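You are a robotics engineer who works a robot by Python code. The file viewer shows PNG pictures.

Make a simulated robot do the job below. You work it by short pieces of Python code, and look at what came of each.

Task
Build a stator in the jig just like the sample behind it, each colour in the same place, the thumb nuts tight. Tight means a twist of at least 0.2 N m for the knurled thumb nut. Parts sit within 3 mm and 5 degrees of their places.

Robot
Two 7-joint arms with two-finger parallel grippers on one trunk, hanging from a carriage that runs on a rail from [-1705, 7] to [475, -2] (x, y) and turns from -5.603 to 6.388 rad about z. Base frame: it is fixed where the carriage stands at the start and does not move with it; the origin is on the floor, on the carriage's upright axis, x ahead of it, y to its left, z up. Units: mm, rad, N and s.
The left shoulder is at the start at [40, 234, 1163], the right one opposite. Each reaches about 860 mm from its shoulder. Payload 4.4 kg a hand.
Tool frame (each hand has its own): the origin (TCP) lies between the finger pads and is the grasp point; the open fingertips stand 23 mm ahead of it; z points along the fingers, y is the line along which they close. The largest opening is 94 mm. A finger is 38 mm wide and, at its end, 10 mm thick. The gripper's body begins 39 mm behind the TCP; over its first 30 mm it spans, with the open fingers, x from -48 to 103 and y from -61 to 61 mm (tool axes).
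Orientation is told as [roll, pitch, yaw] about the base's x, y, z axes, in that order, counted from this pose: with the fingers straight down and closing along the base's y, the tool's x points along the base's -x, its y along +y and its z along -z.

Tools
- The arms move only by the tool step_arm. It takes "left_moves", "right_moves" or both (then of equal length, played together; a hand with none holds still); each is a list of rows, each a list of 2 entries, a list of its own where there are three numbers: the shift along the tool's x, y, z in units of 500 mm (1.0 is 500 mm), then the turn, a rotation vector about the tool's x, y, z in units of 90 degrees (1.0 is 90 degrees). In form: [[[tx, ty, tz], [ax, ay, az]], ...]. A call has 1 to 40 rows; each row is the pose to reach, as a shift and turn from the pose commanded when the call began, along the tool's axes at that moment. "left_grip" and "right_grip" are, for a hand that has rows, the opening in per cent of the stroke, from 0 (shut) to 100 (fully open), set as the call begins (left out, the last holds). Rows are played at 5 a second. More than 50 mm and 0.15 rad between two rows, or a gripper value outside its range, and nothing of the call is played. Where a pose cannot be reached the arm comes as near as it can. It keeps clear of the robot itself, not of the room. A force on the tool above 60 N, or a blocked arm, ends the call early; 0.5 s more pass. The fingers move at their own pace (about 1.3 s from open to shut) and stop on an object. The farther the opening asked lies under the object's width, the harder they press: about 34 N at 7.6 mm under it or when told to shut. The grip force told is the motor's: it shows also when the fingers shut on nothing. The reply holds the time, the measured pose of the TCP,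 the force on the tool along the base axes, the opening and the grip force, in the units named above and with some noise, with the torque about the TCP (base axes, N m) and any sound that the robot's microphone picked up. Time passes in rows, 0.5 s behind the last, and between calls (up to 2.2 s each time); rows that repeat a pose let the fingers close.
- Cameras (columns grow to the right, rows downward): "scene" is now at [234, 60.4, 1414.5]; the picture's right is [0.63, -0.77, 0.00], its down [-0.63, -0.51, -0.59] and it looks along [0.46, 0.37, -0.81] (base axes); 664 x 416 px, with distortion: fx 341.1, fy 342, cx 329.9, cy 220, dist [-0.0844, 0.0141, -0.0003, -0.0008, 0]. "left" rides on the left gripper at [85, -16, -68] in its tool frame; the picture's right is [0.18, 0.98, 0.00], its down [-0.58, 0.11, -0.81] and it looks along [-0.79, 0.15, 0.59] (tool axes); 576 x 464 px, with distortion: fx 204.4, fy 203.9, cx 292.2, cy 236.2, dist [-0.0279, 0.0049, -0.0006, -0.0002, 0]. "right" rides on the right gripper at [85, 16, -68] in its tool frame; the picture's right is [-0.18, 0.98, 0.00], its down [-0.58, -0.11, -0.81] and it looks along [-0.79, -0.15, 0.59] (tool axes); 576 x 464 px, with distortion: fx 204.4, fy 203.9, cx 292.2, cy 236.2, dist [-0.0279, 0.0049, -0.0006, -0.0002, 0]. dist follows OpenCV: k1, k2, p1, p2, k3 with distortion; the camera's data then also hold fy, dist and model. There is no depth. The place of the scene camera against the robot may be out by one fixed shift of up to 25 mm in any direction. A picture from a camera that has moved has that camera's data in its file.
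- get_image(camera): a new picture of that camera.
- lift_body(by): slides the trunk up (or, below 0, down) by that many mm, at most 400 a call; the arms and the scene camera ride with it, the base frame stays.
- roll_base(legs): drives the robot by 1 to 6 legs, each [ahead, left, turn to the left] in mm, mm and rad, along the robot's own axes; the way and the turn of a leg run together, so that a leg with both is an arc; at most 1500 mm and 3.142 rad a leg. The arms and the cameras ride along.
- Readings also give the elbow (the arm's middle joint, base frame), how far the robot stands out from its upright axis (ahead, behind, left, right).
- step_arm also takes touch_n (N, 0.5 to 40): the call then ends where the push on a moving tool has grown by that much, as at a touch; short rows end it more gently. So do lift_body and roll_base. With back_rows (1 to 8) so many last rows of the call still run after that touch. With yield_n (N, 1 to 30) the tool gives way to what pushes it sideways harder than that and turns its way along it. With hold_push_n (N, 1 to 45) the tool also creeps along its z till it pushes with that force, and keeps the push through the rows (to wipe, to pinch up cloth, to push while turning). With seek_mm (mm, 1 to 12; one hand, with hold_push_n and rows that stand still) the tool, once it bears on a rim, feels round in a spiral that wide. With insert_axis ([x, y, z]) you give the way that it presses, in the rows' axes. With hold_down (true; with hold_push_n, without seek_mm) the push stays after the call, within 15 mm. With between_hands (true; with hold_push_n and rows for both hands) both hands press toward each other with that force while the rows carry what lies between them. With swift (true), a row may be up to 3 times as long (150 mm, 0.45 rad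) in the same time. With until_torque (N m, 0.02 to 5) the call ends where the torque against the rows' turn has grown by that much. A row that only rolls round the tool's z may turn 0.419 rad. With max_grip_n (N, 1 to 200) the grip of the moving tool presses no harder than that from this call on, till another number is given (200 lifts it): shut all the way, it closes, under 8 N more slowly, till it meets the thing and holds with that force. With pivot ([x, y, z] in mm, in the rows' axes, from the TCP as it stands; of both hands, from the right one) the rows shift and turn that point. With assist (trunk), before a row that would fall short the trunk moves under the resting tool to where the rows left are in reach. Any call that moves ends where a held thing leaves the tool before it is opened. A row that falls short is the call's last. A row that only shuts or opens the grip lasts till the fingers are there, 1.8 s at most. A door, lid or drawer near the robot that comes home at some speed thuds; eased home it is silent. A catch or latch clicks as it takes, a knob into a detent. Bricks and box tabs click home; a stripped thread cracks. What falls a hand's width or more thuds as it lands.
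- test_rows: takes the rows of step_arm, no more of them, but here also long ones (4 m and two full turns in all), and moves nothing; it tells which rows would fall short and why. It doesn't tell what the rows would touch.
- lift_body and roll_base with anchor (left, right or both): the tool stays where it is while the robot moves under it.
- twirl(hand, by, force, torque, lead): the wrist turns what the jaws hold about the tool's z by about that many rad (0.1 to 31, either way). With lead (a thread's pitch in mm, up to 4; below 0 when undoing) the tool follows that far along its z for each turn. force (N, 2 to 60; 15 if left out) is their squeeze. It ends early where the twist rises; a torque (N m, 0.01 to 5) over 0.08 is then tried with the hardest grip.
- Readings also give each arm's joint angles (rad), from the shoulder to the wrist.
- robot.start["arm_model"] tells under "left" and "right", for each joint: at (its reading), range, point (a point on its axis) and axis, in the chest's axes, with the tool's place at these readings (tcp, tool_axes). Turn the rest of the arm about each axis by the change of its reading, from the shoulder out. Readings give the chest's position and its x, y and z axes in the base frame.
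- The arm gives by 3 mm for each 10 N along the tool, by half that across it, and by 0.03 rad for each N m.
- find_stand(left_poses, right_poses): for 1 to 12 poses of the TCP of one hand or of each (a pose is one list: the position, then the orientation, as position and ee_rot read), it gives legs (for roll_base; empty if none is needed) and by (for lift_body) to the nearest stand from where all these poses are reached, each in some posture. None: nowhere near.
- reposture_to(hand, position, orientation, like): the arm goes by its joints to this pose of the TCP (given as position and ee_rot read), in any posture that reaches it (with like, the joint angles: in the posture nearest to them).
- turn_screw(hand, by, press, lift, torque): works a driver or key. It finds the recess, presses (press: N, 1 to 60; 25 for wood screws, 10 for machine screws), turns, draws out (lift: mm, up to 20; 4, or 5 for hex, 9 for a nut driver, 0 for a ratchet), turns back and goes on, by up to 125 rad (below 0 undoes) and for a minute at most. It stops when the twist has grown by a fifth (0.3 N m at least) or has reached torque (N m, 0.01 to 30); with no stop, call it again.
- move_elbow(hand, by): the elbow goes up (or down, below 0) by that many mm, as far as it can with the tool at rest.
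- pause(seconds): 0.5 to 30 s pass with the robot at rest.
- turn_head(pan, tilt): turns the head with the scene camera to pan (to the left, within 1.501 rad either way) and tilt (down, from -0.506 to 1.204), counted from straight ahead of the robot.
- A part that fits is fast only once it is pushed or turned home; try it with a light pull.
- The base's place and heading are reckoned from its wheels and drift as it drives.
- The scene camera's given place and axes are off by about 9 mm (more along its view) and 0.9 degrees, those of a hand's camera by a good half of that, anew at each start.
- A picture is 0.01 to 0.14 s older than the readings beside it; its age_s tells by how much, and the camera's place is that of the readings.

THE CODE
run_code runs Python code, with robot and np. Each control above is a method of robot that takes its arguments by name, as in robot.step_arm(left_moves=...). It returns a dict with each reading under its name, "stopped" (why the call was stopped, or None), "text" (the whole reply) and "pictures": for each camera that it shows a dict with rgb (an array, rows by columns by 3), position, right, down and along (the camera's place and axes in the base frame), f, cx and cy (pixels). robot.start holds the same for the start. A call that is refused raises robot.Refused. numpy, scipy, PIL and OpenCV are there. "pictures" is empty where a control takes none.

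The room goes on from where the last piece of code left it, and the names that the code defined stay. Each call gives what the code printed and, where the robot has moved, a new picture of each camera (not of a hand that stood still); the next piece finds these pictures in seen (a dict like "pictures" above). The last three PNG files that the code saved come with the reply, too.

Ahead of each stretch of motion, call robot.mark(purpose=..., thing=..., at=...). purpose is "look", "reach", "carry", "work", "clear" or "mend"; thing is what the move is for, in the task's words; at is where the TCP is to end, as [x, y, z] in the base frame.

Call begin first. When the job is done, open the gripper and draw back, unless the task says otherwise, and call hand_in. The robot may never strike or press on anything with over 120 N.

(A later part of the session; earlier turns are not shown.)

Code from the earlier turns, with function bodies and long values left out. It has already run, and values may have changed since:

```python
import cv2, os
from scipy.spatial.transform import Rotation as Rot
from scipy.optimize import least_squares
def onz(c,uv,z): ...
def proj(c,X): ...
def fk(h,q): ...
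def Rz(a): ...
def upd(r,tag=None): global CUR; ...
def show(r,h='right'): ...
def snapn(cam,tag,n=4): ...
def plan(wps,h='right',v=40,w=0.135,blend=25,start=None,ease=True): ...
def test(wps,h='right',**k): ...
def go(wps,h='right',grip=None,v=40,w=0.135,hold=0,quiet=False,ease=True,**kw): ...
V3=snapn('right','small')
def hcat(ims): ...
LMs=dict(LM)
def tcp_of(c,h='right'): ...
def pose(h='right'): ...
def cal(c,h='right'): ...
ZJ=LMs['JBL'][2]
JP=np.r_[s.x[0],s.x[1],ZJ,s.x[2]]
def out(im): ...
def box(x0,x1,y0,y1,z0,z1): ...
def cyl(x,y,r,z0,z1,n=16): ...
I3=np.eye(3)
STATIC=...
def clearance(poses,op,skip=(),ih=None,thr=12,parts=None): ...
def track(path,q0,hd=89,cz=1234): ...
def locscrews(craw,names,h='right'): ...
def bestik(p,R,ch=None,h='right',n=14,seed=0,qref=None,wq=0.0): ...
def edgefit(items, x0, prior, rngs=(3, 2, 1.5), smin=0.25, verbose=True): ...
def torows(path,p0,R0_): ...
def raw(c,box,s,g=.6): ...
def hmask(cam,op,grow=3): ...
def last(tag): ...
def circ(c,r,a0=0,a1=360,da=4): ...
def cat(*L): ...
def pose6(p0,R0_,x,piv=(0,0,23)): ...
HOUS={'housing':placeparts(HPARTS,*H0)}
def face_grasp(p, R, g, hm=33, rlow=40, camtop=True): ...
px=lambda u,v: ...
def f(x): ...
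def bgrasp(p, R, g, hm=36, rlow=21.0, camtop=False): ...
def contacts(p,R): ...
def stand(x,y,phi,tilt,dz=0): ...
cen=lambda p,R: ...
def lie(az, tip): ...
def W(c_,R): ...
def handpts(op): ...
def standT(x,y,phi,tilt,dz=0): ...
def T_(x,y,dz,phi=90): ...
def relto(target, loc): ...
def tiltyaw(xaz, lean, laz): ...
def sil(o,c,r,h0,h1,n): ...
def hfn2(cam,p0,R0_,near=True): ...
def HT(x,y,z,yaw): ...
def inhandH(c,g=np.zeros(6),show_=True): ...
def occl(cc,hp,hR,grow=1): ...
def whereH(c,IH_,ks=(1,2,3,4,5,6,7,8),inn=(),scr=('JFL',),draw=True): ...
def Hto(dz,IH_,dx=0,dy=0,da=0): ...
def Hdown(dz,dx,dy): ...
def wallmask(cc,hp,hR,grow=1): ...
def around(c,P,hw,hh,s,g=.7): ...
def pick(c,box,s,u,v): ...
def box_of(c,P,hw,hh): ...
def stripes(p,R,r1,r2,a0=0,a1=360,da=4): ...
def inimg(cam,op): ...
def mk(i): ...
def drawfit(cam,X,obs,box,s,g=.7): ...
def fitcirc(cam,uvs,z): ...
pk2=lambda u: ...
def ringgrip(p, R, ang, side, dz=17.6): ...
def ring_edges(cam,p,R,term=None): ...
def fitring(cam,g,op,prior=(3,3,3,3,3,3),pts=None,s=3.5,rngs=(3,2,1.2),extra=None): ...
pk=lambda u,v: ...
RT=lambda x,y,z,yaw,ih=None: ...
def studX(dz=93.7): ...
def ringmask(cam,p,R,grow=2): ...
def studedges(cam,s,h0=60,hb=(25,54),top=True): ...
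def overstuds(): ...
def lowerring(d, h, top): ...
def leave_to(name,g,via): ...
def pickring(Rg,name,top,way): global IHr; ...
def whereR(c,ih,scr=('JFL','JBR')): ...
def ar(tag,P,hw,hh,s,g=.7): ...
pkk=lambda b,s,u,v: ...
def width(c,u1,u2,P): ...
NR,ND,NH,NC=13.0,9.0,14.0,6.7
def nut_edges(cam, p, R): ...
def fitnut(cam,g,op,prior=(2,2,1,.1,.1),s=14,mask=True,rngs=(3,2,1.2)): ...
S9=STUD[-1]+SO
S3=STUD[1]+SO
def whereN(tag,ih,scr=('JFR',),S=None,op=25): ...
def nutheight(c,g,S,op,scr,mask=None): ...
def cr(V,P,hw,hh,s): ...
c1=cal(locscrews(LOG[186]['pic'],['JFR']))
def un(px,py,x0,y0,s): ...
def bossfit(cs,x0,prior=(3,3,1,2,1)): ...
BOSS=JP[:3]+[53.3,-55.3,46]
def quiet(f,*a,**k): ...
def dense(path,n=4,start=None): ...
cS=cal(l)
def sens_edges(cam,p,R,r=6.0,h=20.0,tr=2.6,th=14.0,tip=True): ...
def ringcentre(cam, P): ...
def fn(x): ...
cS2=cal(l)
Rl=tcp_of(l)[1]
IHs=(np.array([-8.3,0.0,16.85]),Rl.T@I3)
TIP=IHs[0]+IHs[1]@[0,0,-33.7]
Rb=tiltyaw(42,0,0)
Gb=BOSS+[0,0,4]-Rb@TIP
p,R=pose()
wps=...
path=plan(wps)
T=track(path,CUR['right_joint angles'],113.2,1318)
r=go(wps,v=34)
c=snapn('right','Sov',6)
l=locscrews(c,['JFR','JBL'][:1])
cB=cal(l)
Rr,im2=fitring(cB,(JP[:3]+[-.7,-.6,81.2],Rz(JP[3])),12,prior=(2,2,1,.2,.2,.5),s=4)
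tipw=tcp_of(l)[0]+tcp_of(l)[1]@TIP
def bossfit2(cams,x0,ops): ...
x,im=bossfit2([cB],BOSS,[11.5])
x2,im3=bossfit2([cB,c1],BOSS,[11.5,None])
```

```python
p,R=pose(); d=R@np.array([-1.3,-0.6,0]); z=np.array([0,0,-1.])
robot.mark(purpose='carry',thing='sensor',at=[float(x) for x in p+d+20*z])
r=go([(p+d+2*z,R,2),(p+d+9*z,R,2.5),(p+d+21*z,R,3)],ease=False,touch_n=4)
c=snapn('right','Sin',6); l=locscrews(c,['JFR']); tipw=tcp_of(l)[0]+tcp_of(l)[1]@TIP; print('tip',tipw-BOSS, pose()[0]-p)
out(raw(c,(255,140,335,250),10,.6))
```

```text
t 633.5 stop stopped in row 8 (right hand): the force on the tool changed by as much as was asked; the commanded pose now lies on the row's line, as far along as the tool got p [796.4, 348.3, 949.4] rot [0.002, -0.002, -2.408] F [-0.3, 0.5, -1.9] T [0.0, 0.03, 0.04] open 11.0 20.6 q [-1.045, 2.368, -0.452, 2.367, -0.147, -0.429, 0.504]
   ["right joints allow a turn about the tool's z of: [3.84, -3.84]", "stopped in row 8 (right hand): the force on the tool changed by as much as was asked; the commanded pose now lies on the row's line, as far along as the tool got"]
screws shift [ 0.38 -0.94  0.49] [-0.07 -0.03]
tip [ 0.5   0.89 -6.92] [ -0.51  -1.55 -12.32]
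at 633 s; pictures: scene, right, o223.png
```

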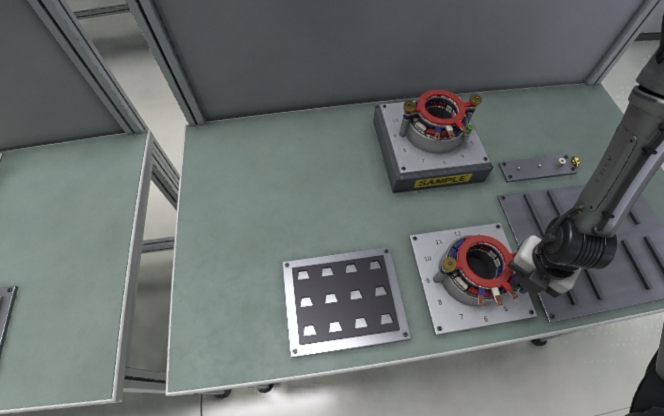

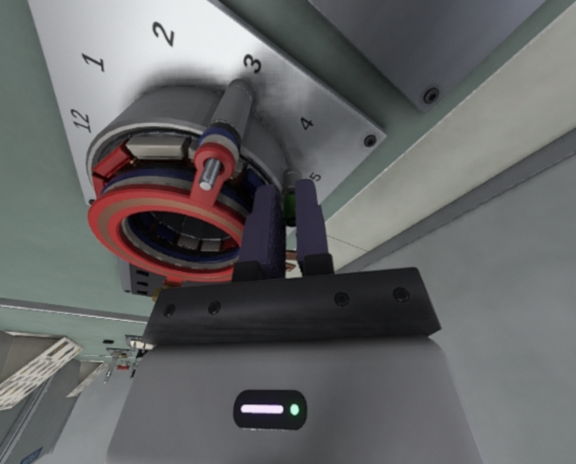

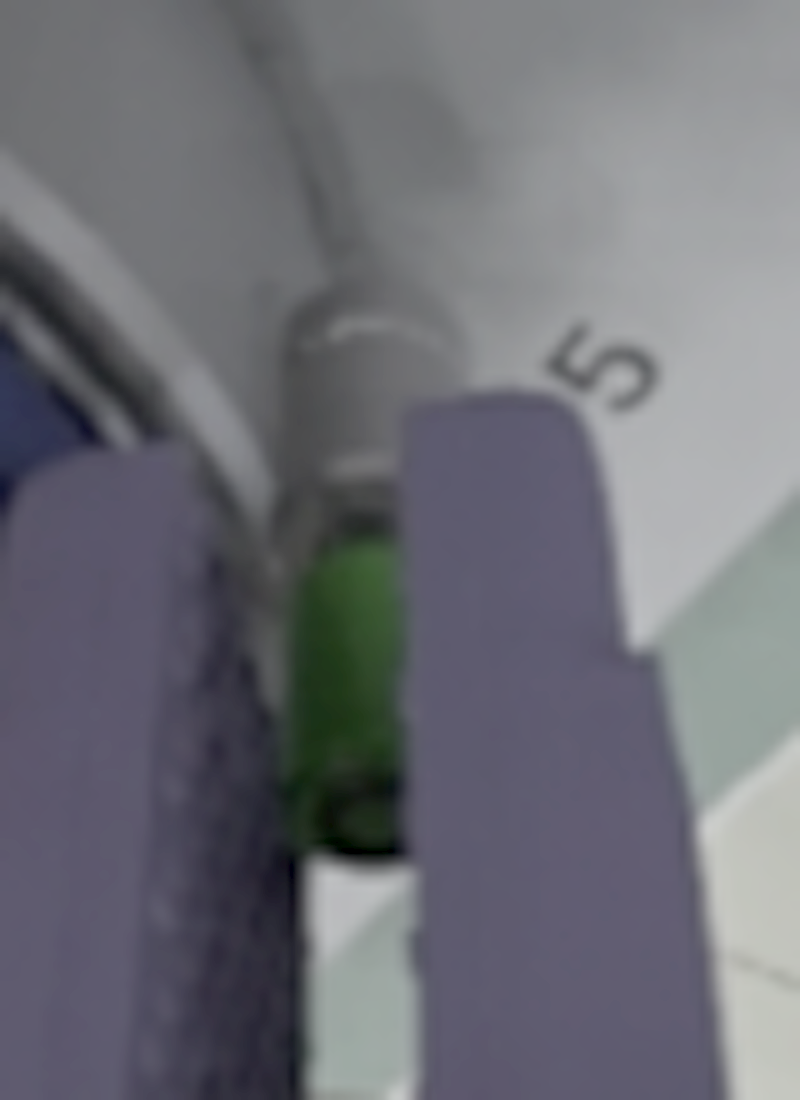

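```python
p,R=pose()
robot.mark(purpose='work',thing='sensor, press home',at=[float(x) for x in p+7*z])
r=upd(robot.step_arm(right_moves=[[[0,0,k/500],[0,0,0]] for k in np.arange(1.5,12.1,1.5)],touch_n=14)); show(r)
c=snapn('right','Sin2',6); l=locscrews(c,['JFR']); tipw=tcp_of(l)[0]+tcp_of(l)[1]@TIP; print('tip',tipw-BOSS, pose()[0]-p)
out(raw(c,(255,140,335,250),10,.6))
```

```text
t 635.7 stop stopped in row 8 (right hand): the force on the tool changed by as much as was asked; the commanded pose now lies on the row's line, as far along as the tool got p [795.8, 348.7, 944.9] rot [0.002, -0.002, -2.408] F [0.2, -0.3, 0.1] T [-0.05, 0.0, 0.0] open 11.2 21.5 q [-1.031, 2.29, -0.415, 2.353, 0.026, -0.433, 0.293]
   ["right joints allow a turn about the tool's z of: [3.84, -3.84]", 'heard: snap', "stopped in row 8 (right hand): the force on the tool changed by as much as was asked; the commanded pose now lies on the row's line, as far along as the tool got"]
screws shift [ 0.14  0.05 -0.07] [-0.    0.01]
tip [ -0.38   0.16 -13.67] [-1.23  0.21 -7.3 ]
at 636 s; pictures: scene, right, o224.png
```

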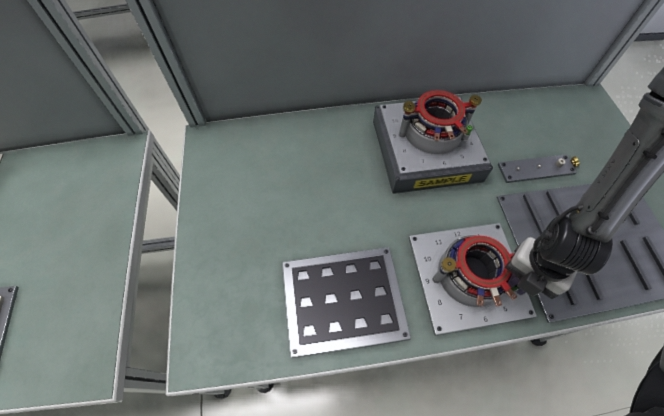

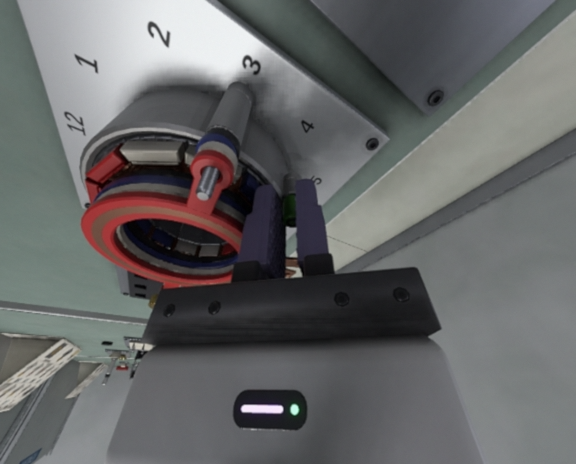

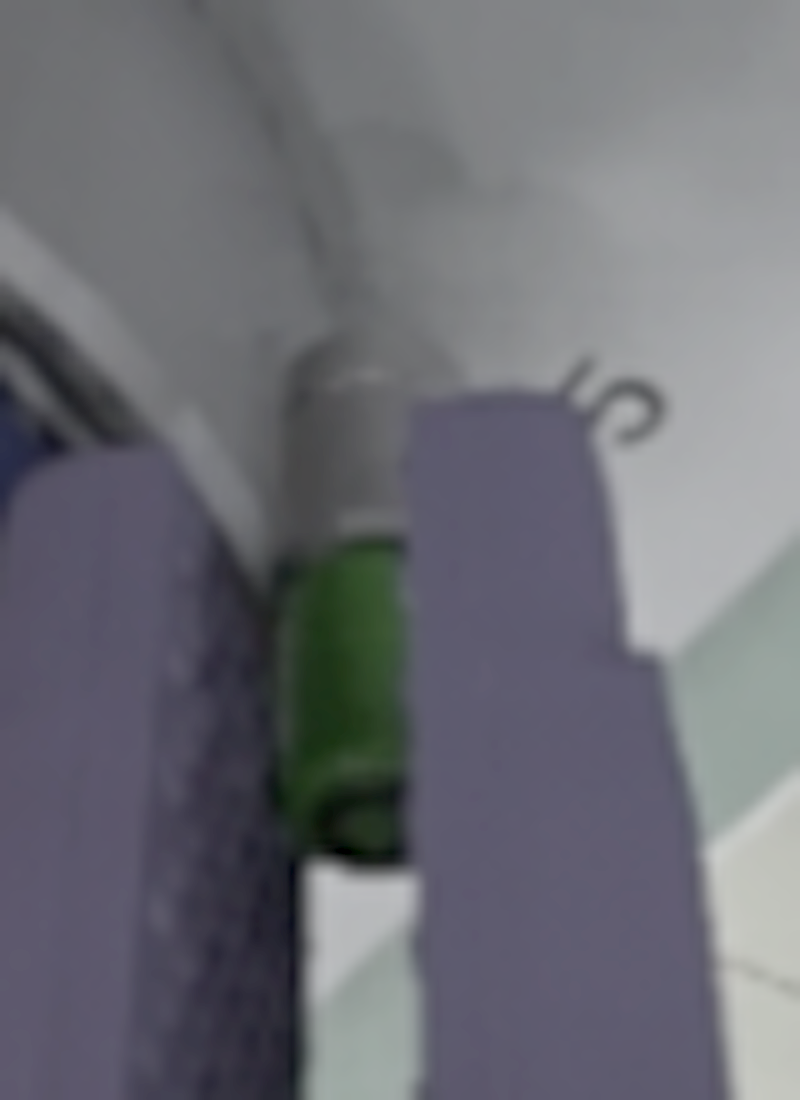

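```python
robot.mark(purpose='work',thing='sensor, light pull',at=[float(x) for x in pose()[0]-z])
r=upd(robot.step_arm(right_moves=[[[0,0,-k/500],[0,0,0]] for k in (0.6,1.2,1.2,1.2)])); show(r); print(r['right_mean force'])
c=snapn('right','Spull',6); l=locscrews(c,['JFR']); tipw=tcp_of(l)[0]+tcp_of(l)[1]@TIP; print('tip',tipw-BOSS)
out(hcat([raw(last('Sin2'),(255,140,335,250),8,.6),raw(c,(255,140,335,250),8,.6)]))
```

```text
t 636.6 stop None p [795.8, 348.6, 945.0] rot [0.002, -0.002, -2.408] F [0.1, 0.1, -2.8] T [0.04, 0.0, 0.02] open 11.2 21.2 q [-1.03, 2.288, -0.415, 2.353, 0.024, -0.435, 0.293]
   ["right joints allow a turn about the tool's z of: [3.84, -3.84]"]
[-0.12, 0.46, -3.49]
screws shift [ 0.2  -0.01 -0.04] [-0.01  0.01]
tip [ -0.39   0.17 -13.67]
at 637 s; pictures: scene, o225.png
```

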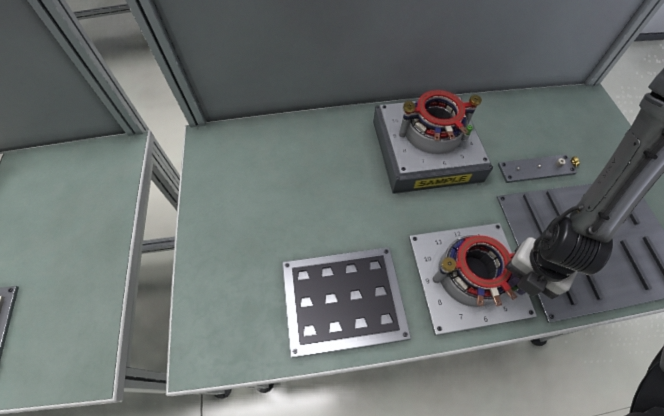

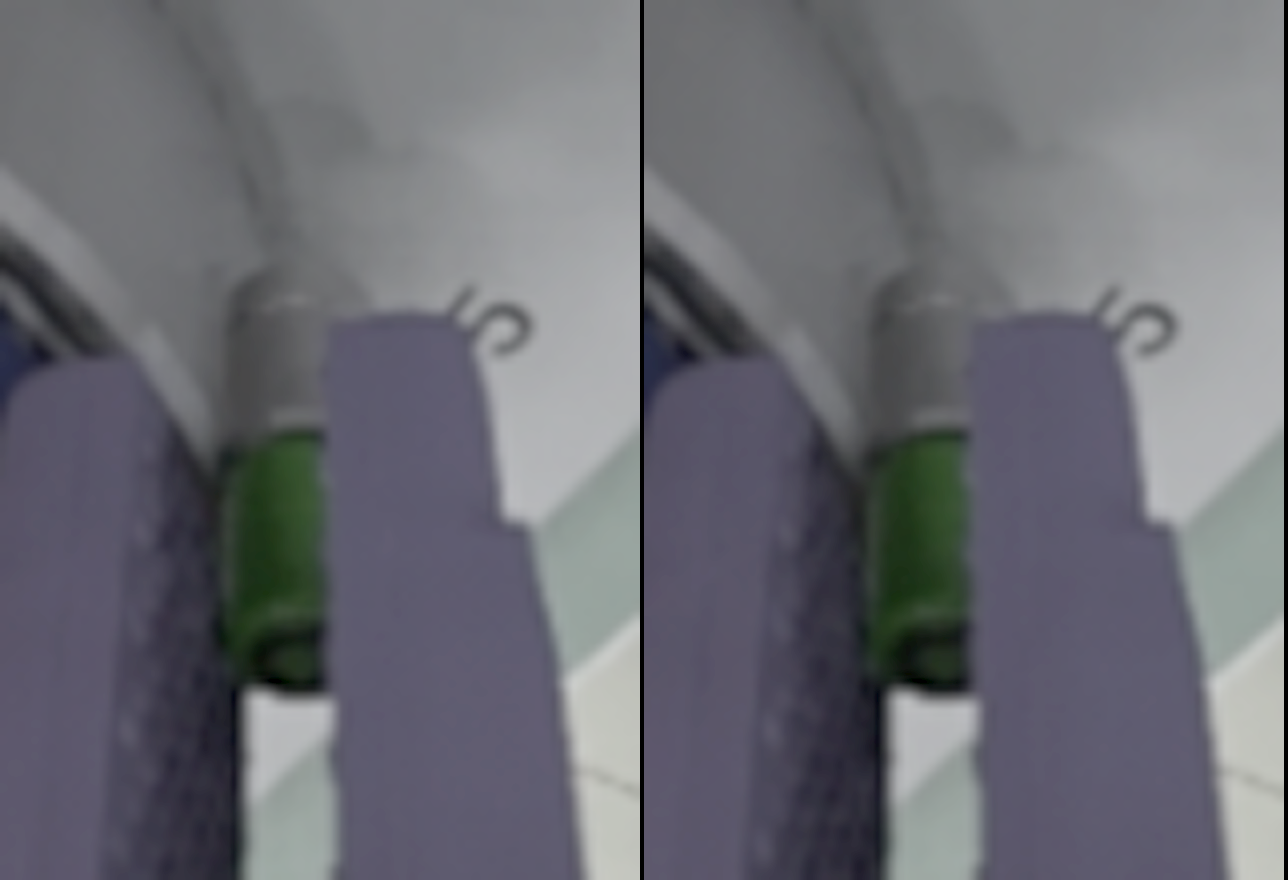

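```python
def Rax(ax,up=(0,1,0)):
    zz=np.array(ax,float)/np.linalg.norm(ax); y=np.array(up)-zz*(zz@up); y/=np.linalg.norm(y); return np.c_[np.cross(y,zz),y,zz]
def nut_edges2(cam,p,R,hole=True):
    o=R.T@(np.array(cam['position'])-p); az=np.degrees(np.arctan2(o[1],o[0])); d=np.hypot(*o[:2]); hw=np.degrees(np.arccos(min(NR/d,1)))
    if o[2]>0: L=[circ([0,0,-.6],NR-.1,az+hw+8,az+360-hw-8,9),circ([0,0,-ND+.6],NR-.1,az-hw+8,az+hw-8,9),sil(o,[0,0],NR,-7.5,-1.5,4)]
    else: L=[circ([0,0,-ND+.6],NR-.1,az+hw+8,az+360-hw-8,9),circ([0,0,-.6],NR-.1,az-hw+8,az+hw-8,9),sil(o,[0,0],NR,-7.5,-1.5,4)]
    return cat(*L)
def fitnutM(cams,g,prior,masks=None,s=10,rngs=(4,3,2,1.2),hw=36):
    P=lambda x:pose6(*g,np.r_[x,0],piv=(0,0,-4.5)); x=np.zeros(5)
    for it in range(2):
        items=[]
        for i,cam in enumerate(cams):
            X,T=nut_edges2(cam,*P(x))
            def fn(x,X=X,T=T): p,R=P(x); return X@R.T+p,T@R.T
            items.append((cam,fn,masks[i] if masks else None))
        x,obs=edgefit(items,x,prior,rngs=rngs if it==0 else rngs[-2:])
    p,R=P(x); ims=[]
    for (cam,fn,m),o in zip(items,obs):
        u=proj(cam,p-4.5*R[:,2]).round().astype(int); lo=np.maximum(u-hw,0); im=drawfit(cam,fn(x)[0],o,(*lo,*(u+hw)),s)
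        for X,col in ((circ([0,0,0],3.9,0,360,30)[0],(0,255,255)),(circ([0,0,-NH],6.75,0,360,20)[0],(255,0,255))):
            for v in proj(cam,X@R.T+p): cv2.circle(im,tuple(((v-lo+.5)*s).astype(int).tolist()),2,col,-1)
        ims.append(im)
    return (p,R),ims
a0=np.array([np.cos(np.radians(17)),0,np.sin(np.radians(17))])
N2,ims=fitnutM([cS,cS2,V3],(np.array([1120,644.6,864])+4.5*a0,Rax(a0)),(3,3,3,10,10),s=8)
out(hcat(ims)); ax=N2[1][:,2]; C2=N2[0]-4.5*ax; print('centre',C2,'axis',ax,'el',np.degrees(np.arcsin(ax[2])),'az',np.degrees(np.arctan2(ax[1],ax[0])))
print('lowest',(circ([0,0,-ND],13,0,360,5)[0]@N2[1].T+N2[0])[:,2].min(),'collar min x',(circ([0,0,-NH],6.75,0,360,5)[0]@N2[1].T+N2[0])[:,0].min(), {k:LMs[k] for k in('NFR','NBR')})
```

```text
edgefit [-2.07  2.45 -0.98  3.05  0.44] n 106 med|r| 0.33
edgefit [-2.21  2.49 -0.97  3.02  0.53] n 101 med|r| 0.34
centre [1118.42  647.09  865.83] axis [ 0.96 -0.05  0.28] el 16.44131357534934 az -3.1493806495488714
lowest 852.0895668543089 collar min x 1107.383687846341 {'NFR': array([1101.61,  625.98,  859.55]), 'NBR': array([1102.23,  664.96,  859.55])}
at 637 s; pictures: o226.png
```

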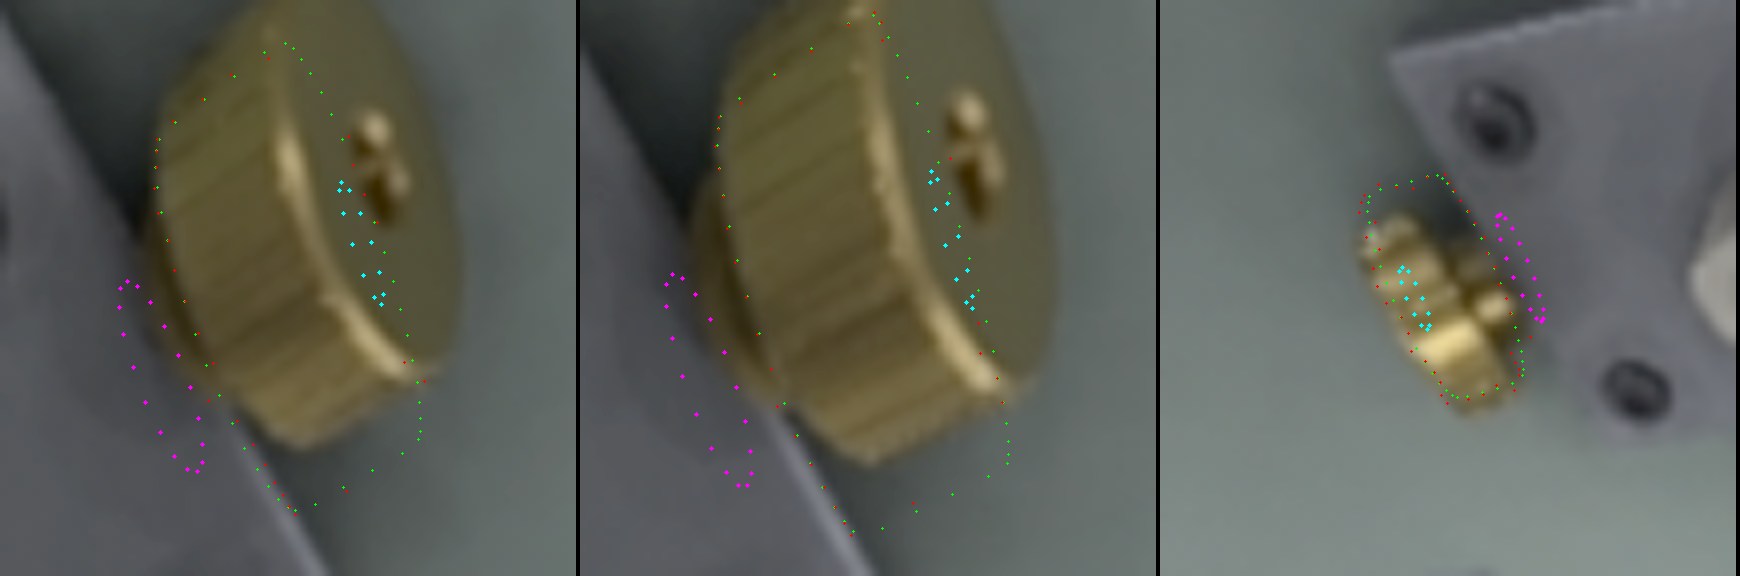

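```python
from scipy.ndimage import distance_transform_edt as edt, map_coordinates as mc, binary_fill_holes, label as cclabel
from scipy.spatial import ConvexHull
def brassmask(cam,P,hw=45,s=4,thr=None):
    u=proj(cam,P).round().astype(int); lo=np.maximum(u-hw,0); hi=np.minimum(u+hw,[576,464])
    im=cv2.resize(cam['rgb'][lo[1]:hi[1],lo[0]:hi[0]],None,fx=s,fy=s,interpolation=cv2.INTER_CUBIC).astype(float)
    f=(im[...,0]-im[...,2])/(im.sum(2)+30); m=f>(thr or 0.055); lb,n=cclabel(m); m=binary_fill_holes(lb==1+np.argmax([(lb==k).sum() for k in range(1,n+1)]))
    return m,lo,s,im
def nutpts():
    return np.vstack([circ([0,0,-.7],13,0,360,5)[0],circ([0,0,0],12.3,0,360,5)[0],circ([0,0,-ND+.7],13,0,360,5)[0],circ([0,0,-ND],12.3,0,360,5)[0]]),np.vstack([circ([0,0,-ND],6.75,0,360,10)[0],circ([0,0,-NH+.4],6.75,0,360,10)[0]])
def sdpoly(Q,pts):
    H=ConvexHull(pts); return (Q@H.equations[:,:2].T+H.equations[:,2]).max(1)
def fitbrass(cams,g,prior,masks=None,thr=None,extra=None,k=8):
    D,Cc=nutpts(); P=lambda x:pose6(*g,np.r_[x,0],piv=(0,0,-4.5)); B=[]
    for i,cam in enumerate(cams):
        m,lo,s,im=brassmask(cam,g[0]-4.5*g[1][:,2],thr=thr); cs=max(cv2.findContours(m.astype(np.uint8),cv2.RETR_EXTERNAL,cv2.CHAIN_APPROX_NONE)[0],key=len)[::5,0]
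        Q=(cs+.5)/s-.5+lo
        if masks and masks[i] is not None: Q=Q[~masks[i][Q[:,1].round().astype(int),Q[:,0].round().astype(int)]]
        B.append(Q)
    def f(x):
        p,R=P(x); e=[np.minimum(sdpoly(Q,proj(cam,D@R.T+p)),sdpoly(Q,proj(cam,Cc@R.T+p)))-x[5] for cam,Q in zip(cams,B)]
        return np.r_[np.concatenate(e)/.5,x[:5]/np.array(prior),x[5]/.05,(extra(p,R) if extra else [])]
    P0=P; P=lambda x:P0(x[:5])
    x=least_squares(f,np.zeros(6),loss='soft_l1').x; x=least_squares(f,x,loss='cauchy').x; p,R=P(x); print('brass',x,np.median(np.abs(f(x)))*.5); ims=[]
    for cam,Q in zip(cams,B):
        u=proj(cam,p-4.5*R[:,2]).round().astype(int); lo=np.maximum(u-[34,44],0); im=np.ascontiguousarray(raw(cam,(*lo,*(u+[34,44])),k,.7))
        for V,col in ((Q,(255,0,0)),(proj(cam,circ([0,0,-.5],12.9,0,360,10)[0]@R.T+p),(0,255,0)),(proj(cam,circ([0,0,-8.5],12.9,0,360,10)[0]@R.T+p),(0,160,0)),(proj(cam,circ([0,0,0],3.6,0,360,30)[0]@R.T+p),(0,255,255)),(proj(cam,circ([0,0,-NH],6.75,0,360,20)[0]@R.T+p),(255,0,255))):
            for v in V: cv2.circle(im,tuple(((v-lo+.5)*k).astype(int).tolist()),2 if col!=(255,0,0) else 1,col,-1)
        ims.append(im)
    return (p,R),hcat(ims)
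N2,im=fitbrass([cS,cS2,V3],(np.array([1120,644.6,864])+4.5*a0,Rax(a0)),(5,5,5,20,20)); out(im)
def nutinfo(N2):
    ax=N2[1][:,2]; C2=N2[0]-4.5*ax; print('centre',C2,'axis',ax,'el',np.degrees(np.arcsin(ax[2])),'az',np.degrees(np.arctan2(ax[1],ax[0])))
    print('lowest',(nutpts()[0]@N2[1].T+N2[0])[:,2].min(),'collar min x',(nutpts()[1]@N2[1].T+N2[0])[:,0].min()); return C2,ax
C2,ax=nutinfo(N2)
```

```text
brass [-1.47  5.42  1.46 -1.68 -9.47 -0.43] 0.29621364366700115
centre [1120.97  650.02  865.84] axis [0.89 0.03 0.45] el 26.459229874925594 az 1.8634022574934368
lowest 852.5049364985774 collar min x 1109.8175973888979
at 637 s; pictures: o227.png
```

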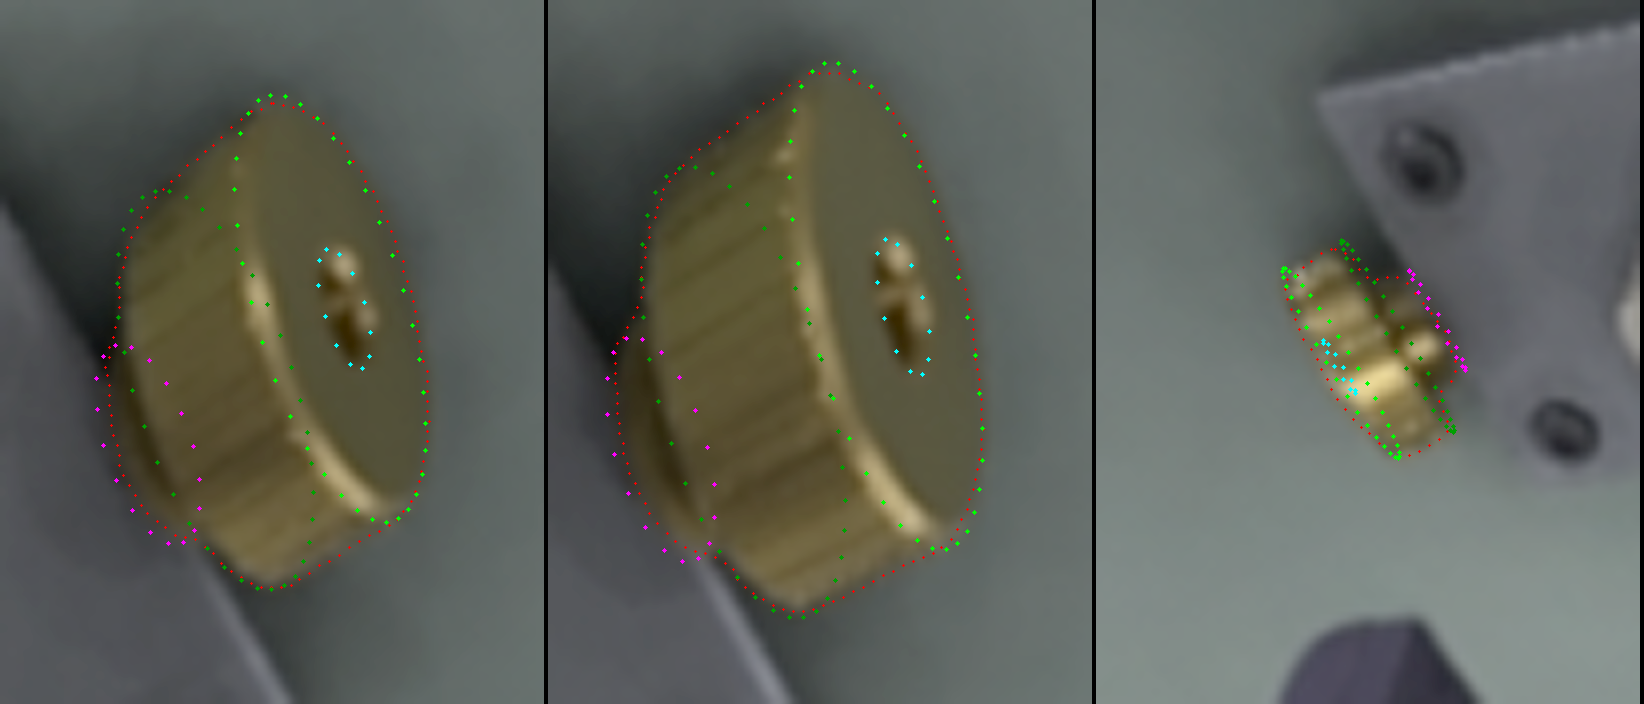

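```python
N2b,ims=fitnutM([cS,cS2,V3],(N2[0]+[0.3,-1,-2],N2[1]),(3,3,3,10,10),s=7,rngs=(2.5,2,1.2),hw=42); out(hcat(ims)); C2,ax=nutinfo(N2b)
print(NR,ND,NH)
# plate edge
for cam in (cS,cS2,V3):
    X=np.c_[np.full(14,1111.),np.r_[np.linspace(619,634,7),np.linspace(664,674,7)],np.full(14,859.3)]; T=np.tile([0,1.,0],(14,1))
    x,obs=edgefit([(cam,lambda x:(X+[x[0],0,0],T),None)],[0.],(3,),rngs=(3,2))
```

```text
edgefit [ 0.15 -0.05  0.23 -0.53 -1.68] n 122 med|r| 0.21
edgefit [ 0.12 -0.03  0.24 -0.51 -1.67] n 122 med|r| 0.22
centre [1121.54  649.    863.84] axis [0.88 0.04 0.47] el 28.117915050086594 az 2.4658570244192766
lowest 850.5845625194432 collar min x 1110.3346477170162
13.0 9.0 14.0
edgefit [1.17] n 14 med|r| 0.21
edgefit [1.23] n 14 med|r| 0.44
edgefit [-1.45] n 12 med|r| 1.08
at 637 s; pictures: o228.png
```

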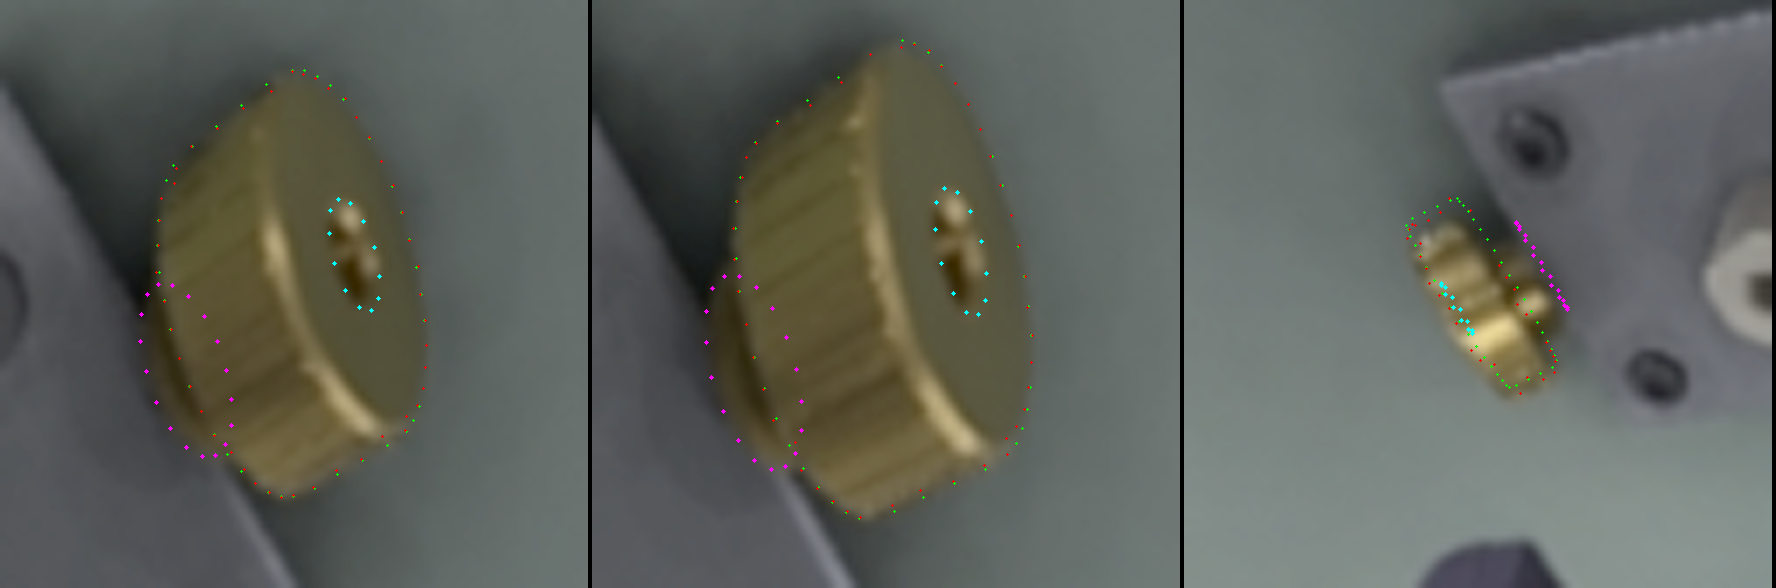

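```python
C2=np.array([1121.6,649.2,863.4]); el,az2=27.5,1.0
ax=np.array([np.cos(np.radians(el))*np.cos(np.radians(az2)),np.cos(np.radians(el))*np.sin(np.radians(az2)),np.sin(np.radians(el))])
STATIC.pop('sensor',None); STATIC['small']=[box(913,1112.3,616,676,800,859.8)]; STATIC['nut2']=[]; STATIC.pop('nut2')
HOUS['sensor']=[cyl(790.6,342.4,6.2,ZJ+46,ZJ+66.5)]; HOUS['nut1']=[cyl(S9[0],S9[1]+.5,13,ZJ+86,ZJ+95.6)]
print(list(STATIC))
def ngrasp(lean,phi,ihc,C=None,a=None):
    C=C2 if C is None else C; a=ax if a is None else a
    azm=np.degrees(np.arctan2(a[1],a[0])); R=tiltyaw(azm,lean,azm+180); R=Rot.from_rotvec(np.radians(phi)*a).as_matrix()@R
    return C-R@np.array(ihc),R
sh=np.array([672,127])
for lean,phi,ihc in ((0,10,(-12,0,17.3)),(8,8,(-12,0,17.3)),(10,6,(-12,0,17.3)),(15,0,(-12,0,17.3)),(12,5,(-12.5,0,17.3)),(20,0,(-12,0,17.3))):
    G,RG2=ngrasp(lean,phi,ihc); w=G-162*RG2[:,2]
    print(lean,phi,G,'dist',[round(float(np.linalg.norm(w-np.r_[sh,cz])),0) for cz in(1218,1198,1168)],quiet(clearance,[(G,RG2)],34,thr=30),quiet(clearance,[(G,RG2)],25,thr=8))
```

```text
['table', 'jig', 'tray', 'sample', 'ringplate', 'small', 'wall', 'stand']
0 10 [1133.7   647.71  880.57] dist [701.0, 696.0, 690.0] {('finger', 'table'): (4.0, 0), ('finger', 'small'): (0.6, 0)} {('finger', 'table'): (4.7, 0), ('finger', 'small'): (0.6, 0)}
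8 8 [1131.16  647.65  882.1 ] dist [687.0, 682.0, 676.0] {('finger', 'table'): (3.9, 0), ('finger', 'small'): (1.0, 0), ('finger', 'stand'): (29.3, 0)} {('finger', 'table'): (4.4, 0), ('finger', 'small'): (1.4, 0)}
10 6 [1130.47  648.01  882.46] dist [687.0, 682.0, 675.0] {('finger', 'table'): (4.5, 0), ('finger', 'small'): (1.7, 0), ('finger', 'stand'): (28.9, 0)} {('finger', 'table'): (4.9, 0), ('finger', 'small'): (2.0, 0)}
15 0 [1128.71  649.32  883.22] dist [690.0, 685.0, 679.0] {('finger', 'table'): (6.4, 0), ('finger', 'small'): (2.5, 0), ('finger', 'stand'): (25.7, 0)} {('finger', 'table'): (6.4, 0), ('finger', 'small'): (2.6, 0)}
12 5 [1130.27  648.19  882.88] dist [685.0, 680.0, 674.0] {('finger', 'table'): (4.8, 0), ('finger', 'small'): (2.3, 0), ('finger', 'stand'): (28.6, 0)} {('finger', 'table'): (5.1, 0), ('finger', 'small'): (2.3, 0)}
20 0 [1126.96  649.29  883.76] dist [682.0, 677.0, 670.0] {('finger', 'table'): (5.9, 0), ('finger', 'small'): (2.8, 0), ('finger', 'stand'): (23.1, 0), ('body', 'stand'): (29.5, 0)} {('finger', 'table'): (5.9, 0), ('finger', 'small'): (2.9, 0)}
at 637 s; pictures: none, as the robot has not moved
```

```python
IHC=np.array([-12,0,17.3]); G2,RG2=ngrasp(15,2,IHC)
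p,R=pose(); PRE=G2+[5,0,24]
wpsA=[(p+[0,0,22],R,15),(p+[45,-5,60],tiltyaw(38,0,0)),(np.array([1000,500,1035]),tiltyaw(15,8,181)),(PRE+[0,0,120],RG2,30)]
pathA=plan(wpsA); TA=track(pathA,CUR['right_joint angles'],113.2,1318); print(TA[::3]); print(TA[-1])
test(wpsA); clearance(dense(pathA,3),16,thr=8)
IHN=(RG2.T@(C2+4.5*ax-G2),RG2.T@Rax(ax))     # nut top centre and axes in the hand
def nutpose(top,point_az,ih):
    # tool pose with the nut upright, its top centre at 'top', the fingers pointing to azimuth point_az
    R=ih[1].T; a=np.arctan2(R[1,2],R[0,2]); R=Rz(np.radians(point_az)-a)@R; return np.array(top)-R@ih[0],R
for paz in (90,110,135,160,180):
    Pi,Ri=nutpose(np.r_[S3[:2],ZJ+99.5],paz,IHN); Pv=np.r_[S3[:2],ZJ+99.5+14.8]; Rv=tiltyaw(paz,0,0)
    Pm,Rm=nutpose([1030,480,930],paz*.5,IHN)
    w=[(G2,RG2),(G2+[6,-4,22],RG2),(Pm,Rm),(Pi+[0,0,35],Ri),(Pi,Ri),(Pv,Rv)]
    pa=plan(w,start=(PRE,RG2)); T=track(pa,TA[-1,:7],113.2,1198); print(paz,len(pa),'maxerr',T[:,7].max(),'min elbow',T[:,8].min()); print(T[::5]); print(T[-1])
```

```text
[[  -1.01    2.29   -0.43    2.36    0.02   -0.43    0.29    0.   1420.43]
 [  -0.68    2.31   -0.76    2.37   -0.05   -0.25    0.32    0.02 1489.35]
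 [  -0.65    2.36   -0.82    2.06    0.05    0.05    0.42    0.01 1503.15]
 [  -0.78    2.35   -0.8     1.69    0.14    0.31    0.55    0.01 1477.61]
 [  -0.98    2.29   -0.72    1.32    0.18    0.5     0.66    0.01 1426.4 ]
 [  -1.15    1.98   -0.1     0.81   -0.62    0.81    1.17    1.91 1348.42]]
[  -1.15    1.94   -0.      0.8    -0.75    0.83    1.22    9.04 1344.01]
17 rows: every row is in reach
{('finger', 'stack'): (2.9, 0), ('finger', 'sensor'): (1.9, 0), ('finger', 'p5'): (4.1, 0), ('finger', 'p4'): (4.1, 0)}
90 29 maxerr 45.028995063793275 min elbow 1222.989855817966
[[  -1.15    1.93   -0.      0.82   -0.77    0.81    1.24   12.12 1223.23]
 [  -1.15    2.49   -0.84    1.61   -0.27   -0.26    1.21    0.21 1294.43]
 [  -1.15    2.4    -0.71    2.1     0.16   -1.39    0.47    0.02 1283.34]
 [  -1.      2.22   -0.77    2.51   -0.63   -2.01   -0.09   13.68 1292.99]
 [  -0.93    2.33   -0.84    2.51   -0.77   -1.56   -0.08   43.84 1325.11]
 [  -0.48    2.57   -0.85    2.51   -0.52   -0.4    -0.06    8.88 1455.05]]
[  -0.27    2.41   -0.74    2.41    1.61   -0.3    -2.16    0.4  1448.47]
110 31 maxerr 13.322845966793427 min elbow 1222.8770114262302
[[  -1.15    1.93   -0.      0.82   -0.77    0.81    1.24   12.12 1223.23]
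 [  -1.15    2.47   -0.85    1.59   -0.52   -0.29    1.43    0.09 1292.69]
 [  -1.15    2.4    -0.78    2.05   -0.02   -1.35    0.55    0.02 1283.36]
 [  -1.14    2.32   -0.85    2.37   -0.63   -2.01    0.17    0.02 1277.66]
 [  -1.09    2.28   -0.86    2.48   -1.16   -1.91   -0.29    0.01 1284.38]
 [  -0.7     2.57   -0.99    2.51   -1.06   -0.94    0.     11.14 1416.53]
 [  -0.24    2.4    -0.74    2.41    1.6    -0.33   -2.5     0.53 1445.59]]
[  -0.24    2.4    -0.74    2.41    1.6    -0.33   -2.5     0.53 1445.59]
135 34 maxerr 12.111046900555076 min elbow 1222.7514829646939
[[  -1.15    1.93   -0.      0.82   -0.77    0.81    1.24   12.11 1223.24]
 [  -1.09    2.4    -0.83    1.54   -0.69   -0.27    1.5     0.05 1300.31]
 [  -1.15    2.39   -0.85    1.98   -0.22   -1.27    0.67    0.01 1283.73]
 [  -1.15    2.26   -0.9     2.17   -0.7    -1.91    0.25    0.01 1269.6 ]
 [  -1.09    2.33   -1.02    2.29   -1.45   -2.01   -0.19    0.01 1294.14]
 [  -1.15    2.54   -1.03    2.37   -1.43   -1.73   -0.18    0.01 1302.71]
 [  -0.48    2.57   -0.93    2.44   -1.38   -0.39   -0.05    0.02 1455.08]]
[  -0.43    2.56   -0.75    2.41   -1.29    0.08    0.      0.01 1461.74]
160 37 maxerr 12.100675704467562 min elbow 1222.6571550948518
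[[  -1.15    1.93   -0.      0.82   -0.77    0.81    1.24   12.1  1223.24]
 [  -0.98    2.31   -0.79    1.5    -0.78   -0.2     1.44    0.05 1309.98]
 [  -1.15    2.38   -0.89    1.9    -0.4    -1.21    0.8     0.01 1282.87]
 [  -1.15    2.2    -0.92    2.01   -0.78   -1.85    0.3     0.01 1262.03]
 [  -1.13    2.27   -1.02    2.06   -1.45   -2.01   -0.04    0.01 1277.61]
 [  -1.15    2.39   -0.95    2.08   -1.89   -1.89   -0.3     0.01 1285.53]
 [  -0.82    2.57   -1.04    2.27   -1.79   -1.14   -0.17    0.03 1390.02]
 [  -0.45    2.57   -0.79    2.41   -2.57   -0.02    0.82    3.51 1460.07]]
[  -0.28    2.43   -0.74    2.41   -1.53    0.28   -0.24    0.41 1449.97]
180 39 maxerr 12.11095848533127 min elbow 1222.5871140828228
[[  -1.15    1.93   -0.      0.82   -0.77    0.81    1.24   12.11 1223.24]
 [  -0.9     2.24   -0.76    1.47   -0.84   -0.15    1.39    0.05 1313.67]
 [  -1.11    2.33   -0.92    1.84   -0.54   -1.17    0.84    0.01 1287.84]
 [  -1.15    2.15   -0.93    1.91   -0.85   -1.82    0.32    0.01 1256.37]
 [  -1.15    2.23   -1.01    1.91   -1.49   -2.      0.04    0.01 1267.29]
 [  -1.15    2.42   -0.99    1.94   -2.04   -1.97   -0.27    0.   1289.79]
 [  -1.08    2.57   -1.      2.06   -2.02   -1.55   -0.3     0.01 1323.8 ]
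 [  -0.51    2.57   -0.89    2.32   -2.21   -0.41    0.04    0.03 1451.11]]
[  -0.27    2.41   -0.74    2.41   -1.54    0.3    -0.59    0.5  1448.45]
at 637 s; pictures: scene
```

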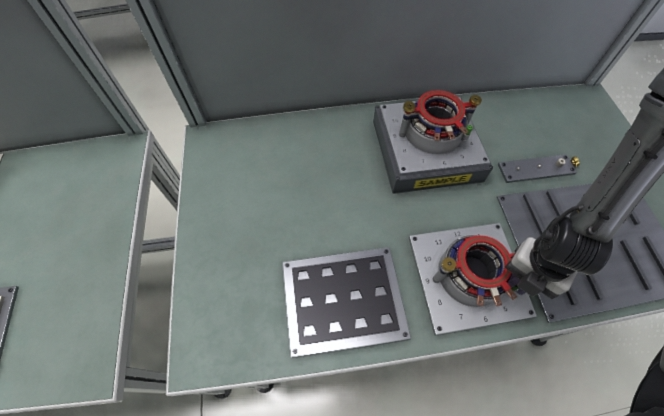

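```python
def elb(q,cz,hd=113.2): return Rz(np.radians(hd))@fk('right',q)[2][3]+[471.3,-1.7,cz]
def solset(p,R,cz,refs=None):
    ch=(np.array([471.3,-1.7,cz]),np.radians(113.2)); seen_=[]
    for q0 in refs or ([-.4,2,-.8,2,-1,-1.5,0],[0.3,1.5,-1.2,2,-1,-1.5,0],[0.3,1.5,-1.2,2,2,1.5,2.5],[0.3,1.5,-1.2,2,2,1.5,-2.5],[0.3,1.5,-1.,2,-2,1,1],[0.3,1.5,-1.,2,1,-1,-1]):
        e,m,q=bestik(p,R,ch,n=1,qref=np.array(q0,float),wq=.15)
        if e<2 and not any(np.abs(q-s).max()<.3 for s in seen_): seen_.append(q); print('   m',round(m,2),q,np.round(elb(q,cz)))
print('grasp'); solset(G2,RG2,1198)
for cz in (1198,1318):
  for paz in (60,90,110,135,160):
    print(cz,paz); Pi,Ri=nutpose(np.r_[S3[:2],ZJ+99.5],paz,IHN); solset(Pi,Ri,cz)
print('vertical'); solset(np.r_[S3[:2],ZJ+114],tiltyaw(135,0,0),1198)
```

```text
grasp
   m 0.65 [ 0.65  1.31 -0.79  0.68 -1.87  1.23  1.31] [ 962.  350. 1117.]
   m 0.65 [ 0.65  1.31 -0.79  0.68  1.27 -1.23 -1.83] [ 962.  350. 1117.]
1198 60
1198 90
1198 110
   m 0.06 [-0.12  1.95 -1.41  2.45 -1.35 -1.41 -0.51] [ 994.  285. 1307.]
   m 0.06 [ 0.67  1.99 -1.98  2.45  1.75  1.08  2.56] [1031.  186. 1290.]
   m 0.06 [ 0.34  1.95 -1.75  2.45 -1.38 -1.23 -0.55] [1017.  230. 1301.]
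1198 135
   m 0.26 [-0.04  2.01 -1.44  2.26 -1.82 -1.21 -0.22] [ 990.  275. 1330.]
   m 0.13 [-0.5   2.07 -1.17  2.26  1.41  1.45  2.87] [ 953.  339. 1327.]
   m 0.25 [ 1.49  2.31 -2.24  2.26  0.36  0.46 -2.52] [1033.   26. 1197.]
   m 0.26 [ 0.39  2.01 -1.72  2.26 -1.92 -1.01 -0.15] [1016.  215. 1319.]
1198 160
   m 0.46 [-0.13  2.02 -1.28  2.06 -2.27 -1.23  0.06] [ 982.  290. 1331.]
   m 0.0 [-0.7   2.15 -1.01  2.06  1.07  1.51  3.  ] [ 920.  377. 1327.]
   m 0.46 [ 1.14  2.07 -2.01  2.06  0.25  0.88 -2.47] [1043.  128. 1250.]
1318 60
   m 0.19 [-0.82  0.84 -0.15  2.33 -0.94 -1.52 -1.3 ] [ 989.   85. 1122.]
   m 0.19 [-0.75  1.02 -0.32  2.33  2.26  1.68  1.96] [1005.  143. 1147.]
1318 90
   m 0.25 [-0.57  1.49 -0.87  2.27 -1.08 -1.56 -0.75] [1017.  262. 1261.]
   m 0.25 [-0.57  1.49 -0.87  2.27  2.07  1.56  2.39] [1017.  262. 1261.]
1318 110
   m 0.35 [-0.55  1.61 -0.98  2.16 -1.36 -1.39 -0.57] [1012.  284. 1299.]
   m 0.35 [-0.01  1.6  -1.5   2.16 -1.37 -1.37 -0.58] [1015.  277. 1299.]
   m 0.35 [ 0.24  1.6  -1.75  2.16  1.77  1.36  2.56] [1016.  274. 1299.]
1318 135
   m 0.52 [-0.55  1.69 -0.98  1.99 -1.79 -1.24 -0.31] [1005.  298. 1326.]
   m 0.52 [-0.02  1.67 -1.46  1.99 -1.84 -1.17 -0.29] [1015.  279. 1325.]
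   m 0.17 [-0.57  1.69 -0.97  1.99  1.35  1.24  2.83] [1005.  299. 1326.]
1318 160
   m 0.57 [-0.56  1.71 -0.88  1.81 -2.29 -1.18 -0.  ] [1002.  304. 1332.]
   m 0.0 [-1.14  1.87 -0.49  1.81  1.04  1.36  3.  ] [ 965.  361. 1333.]
   m 0.0 [ 0.77  1.69 -2.06  1.81  0.67  1.06 -3.  ] [1024.  255. 1320.]
vertical
   m 0.1 [ 0.58  2.   -1.09  2.41 -1.67  1.    0.16] [1018.  212. 1315.]
   m 0.0 [-0.44  2.57 -0.75  2.41  1.99 -0.07  3.  ] [ 816.  352. 1462.]
   m 0.04 [ 0.32  2.07 -0.93  2.41  1.5  -0.85 -2.96] [ 996.  232. 1355.]
at 637 s; pictures: none, as the robot has not moved
```

```python
p,R=pose()
robot.mark(purpose='clear',thing='sensor',at=[float(x) for x in p+[8,-2,32]])
rows=[[[0,0,0],[0,0,0]]]+torows(plan([(p+[0,0,18],R,12),(p+[8,-4,34],R,20)]),p,R)
r=upd(robot.step_arm(right_moves=rows,right_grip=16.5/94*100,max_grip_n=200)); show(r)
c=snapn('right','Srel',6); l=locscrews(c,['JFR']); cR=cal(l)
P0=np.array([790.6,342.4,ZJ+66.3]); u=ringcentre(cR,P0); print([onz(cR,u,ZJ+h)-JP[:3] for h in (65.7,66.7)])
out(raw(c,(190,90,350,250),7,.6))
```

```text
t 638.6 stop None p [803.2, 344.7, 980.0] rot [0.0, -0.002, -2.408] F [-0.3, -0.2, 0.9] T [0.02, -0.01, 0.01] open 16.6 0.0 q [-0.871, 2.321, -0.553, 2.421, 0.002, -0.393, 0.286]
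   ["right joints allow a turn about the tool's z of: [4.014, -4.014]"]
screws shift [-0.24 -0.5   0.31] [-0.02 -0.04]
[array([ 52.28, -55.18,  65.7 ]), array([ 53.06, -54.77,  66.7 ])]
at 639 s; pictures: scene, right, o229.png
```

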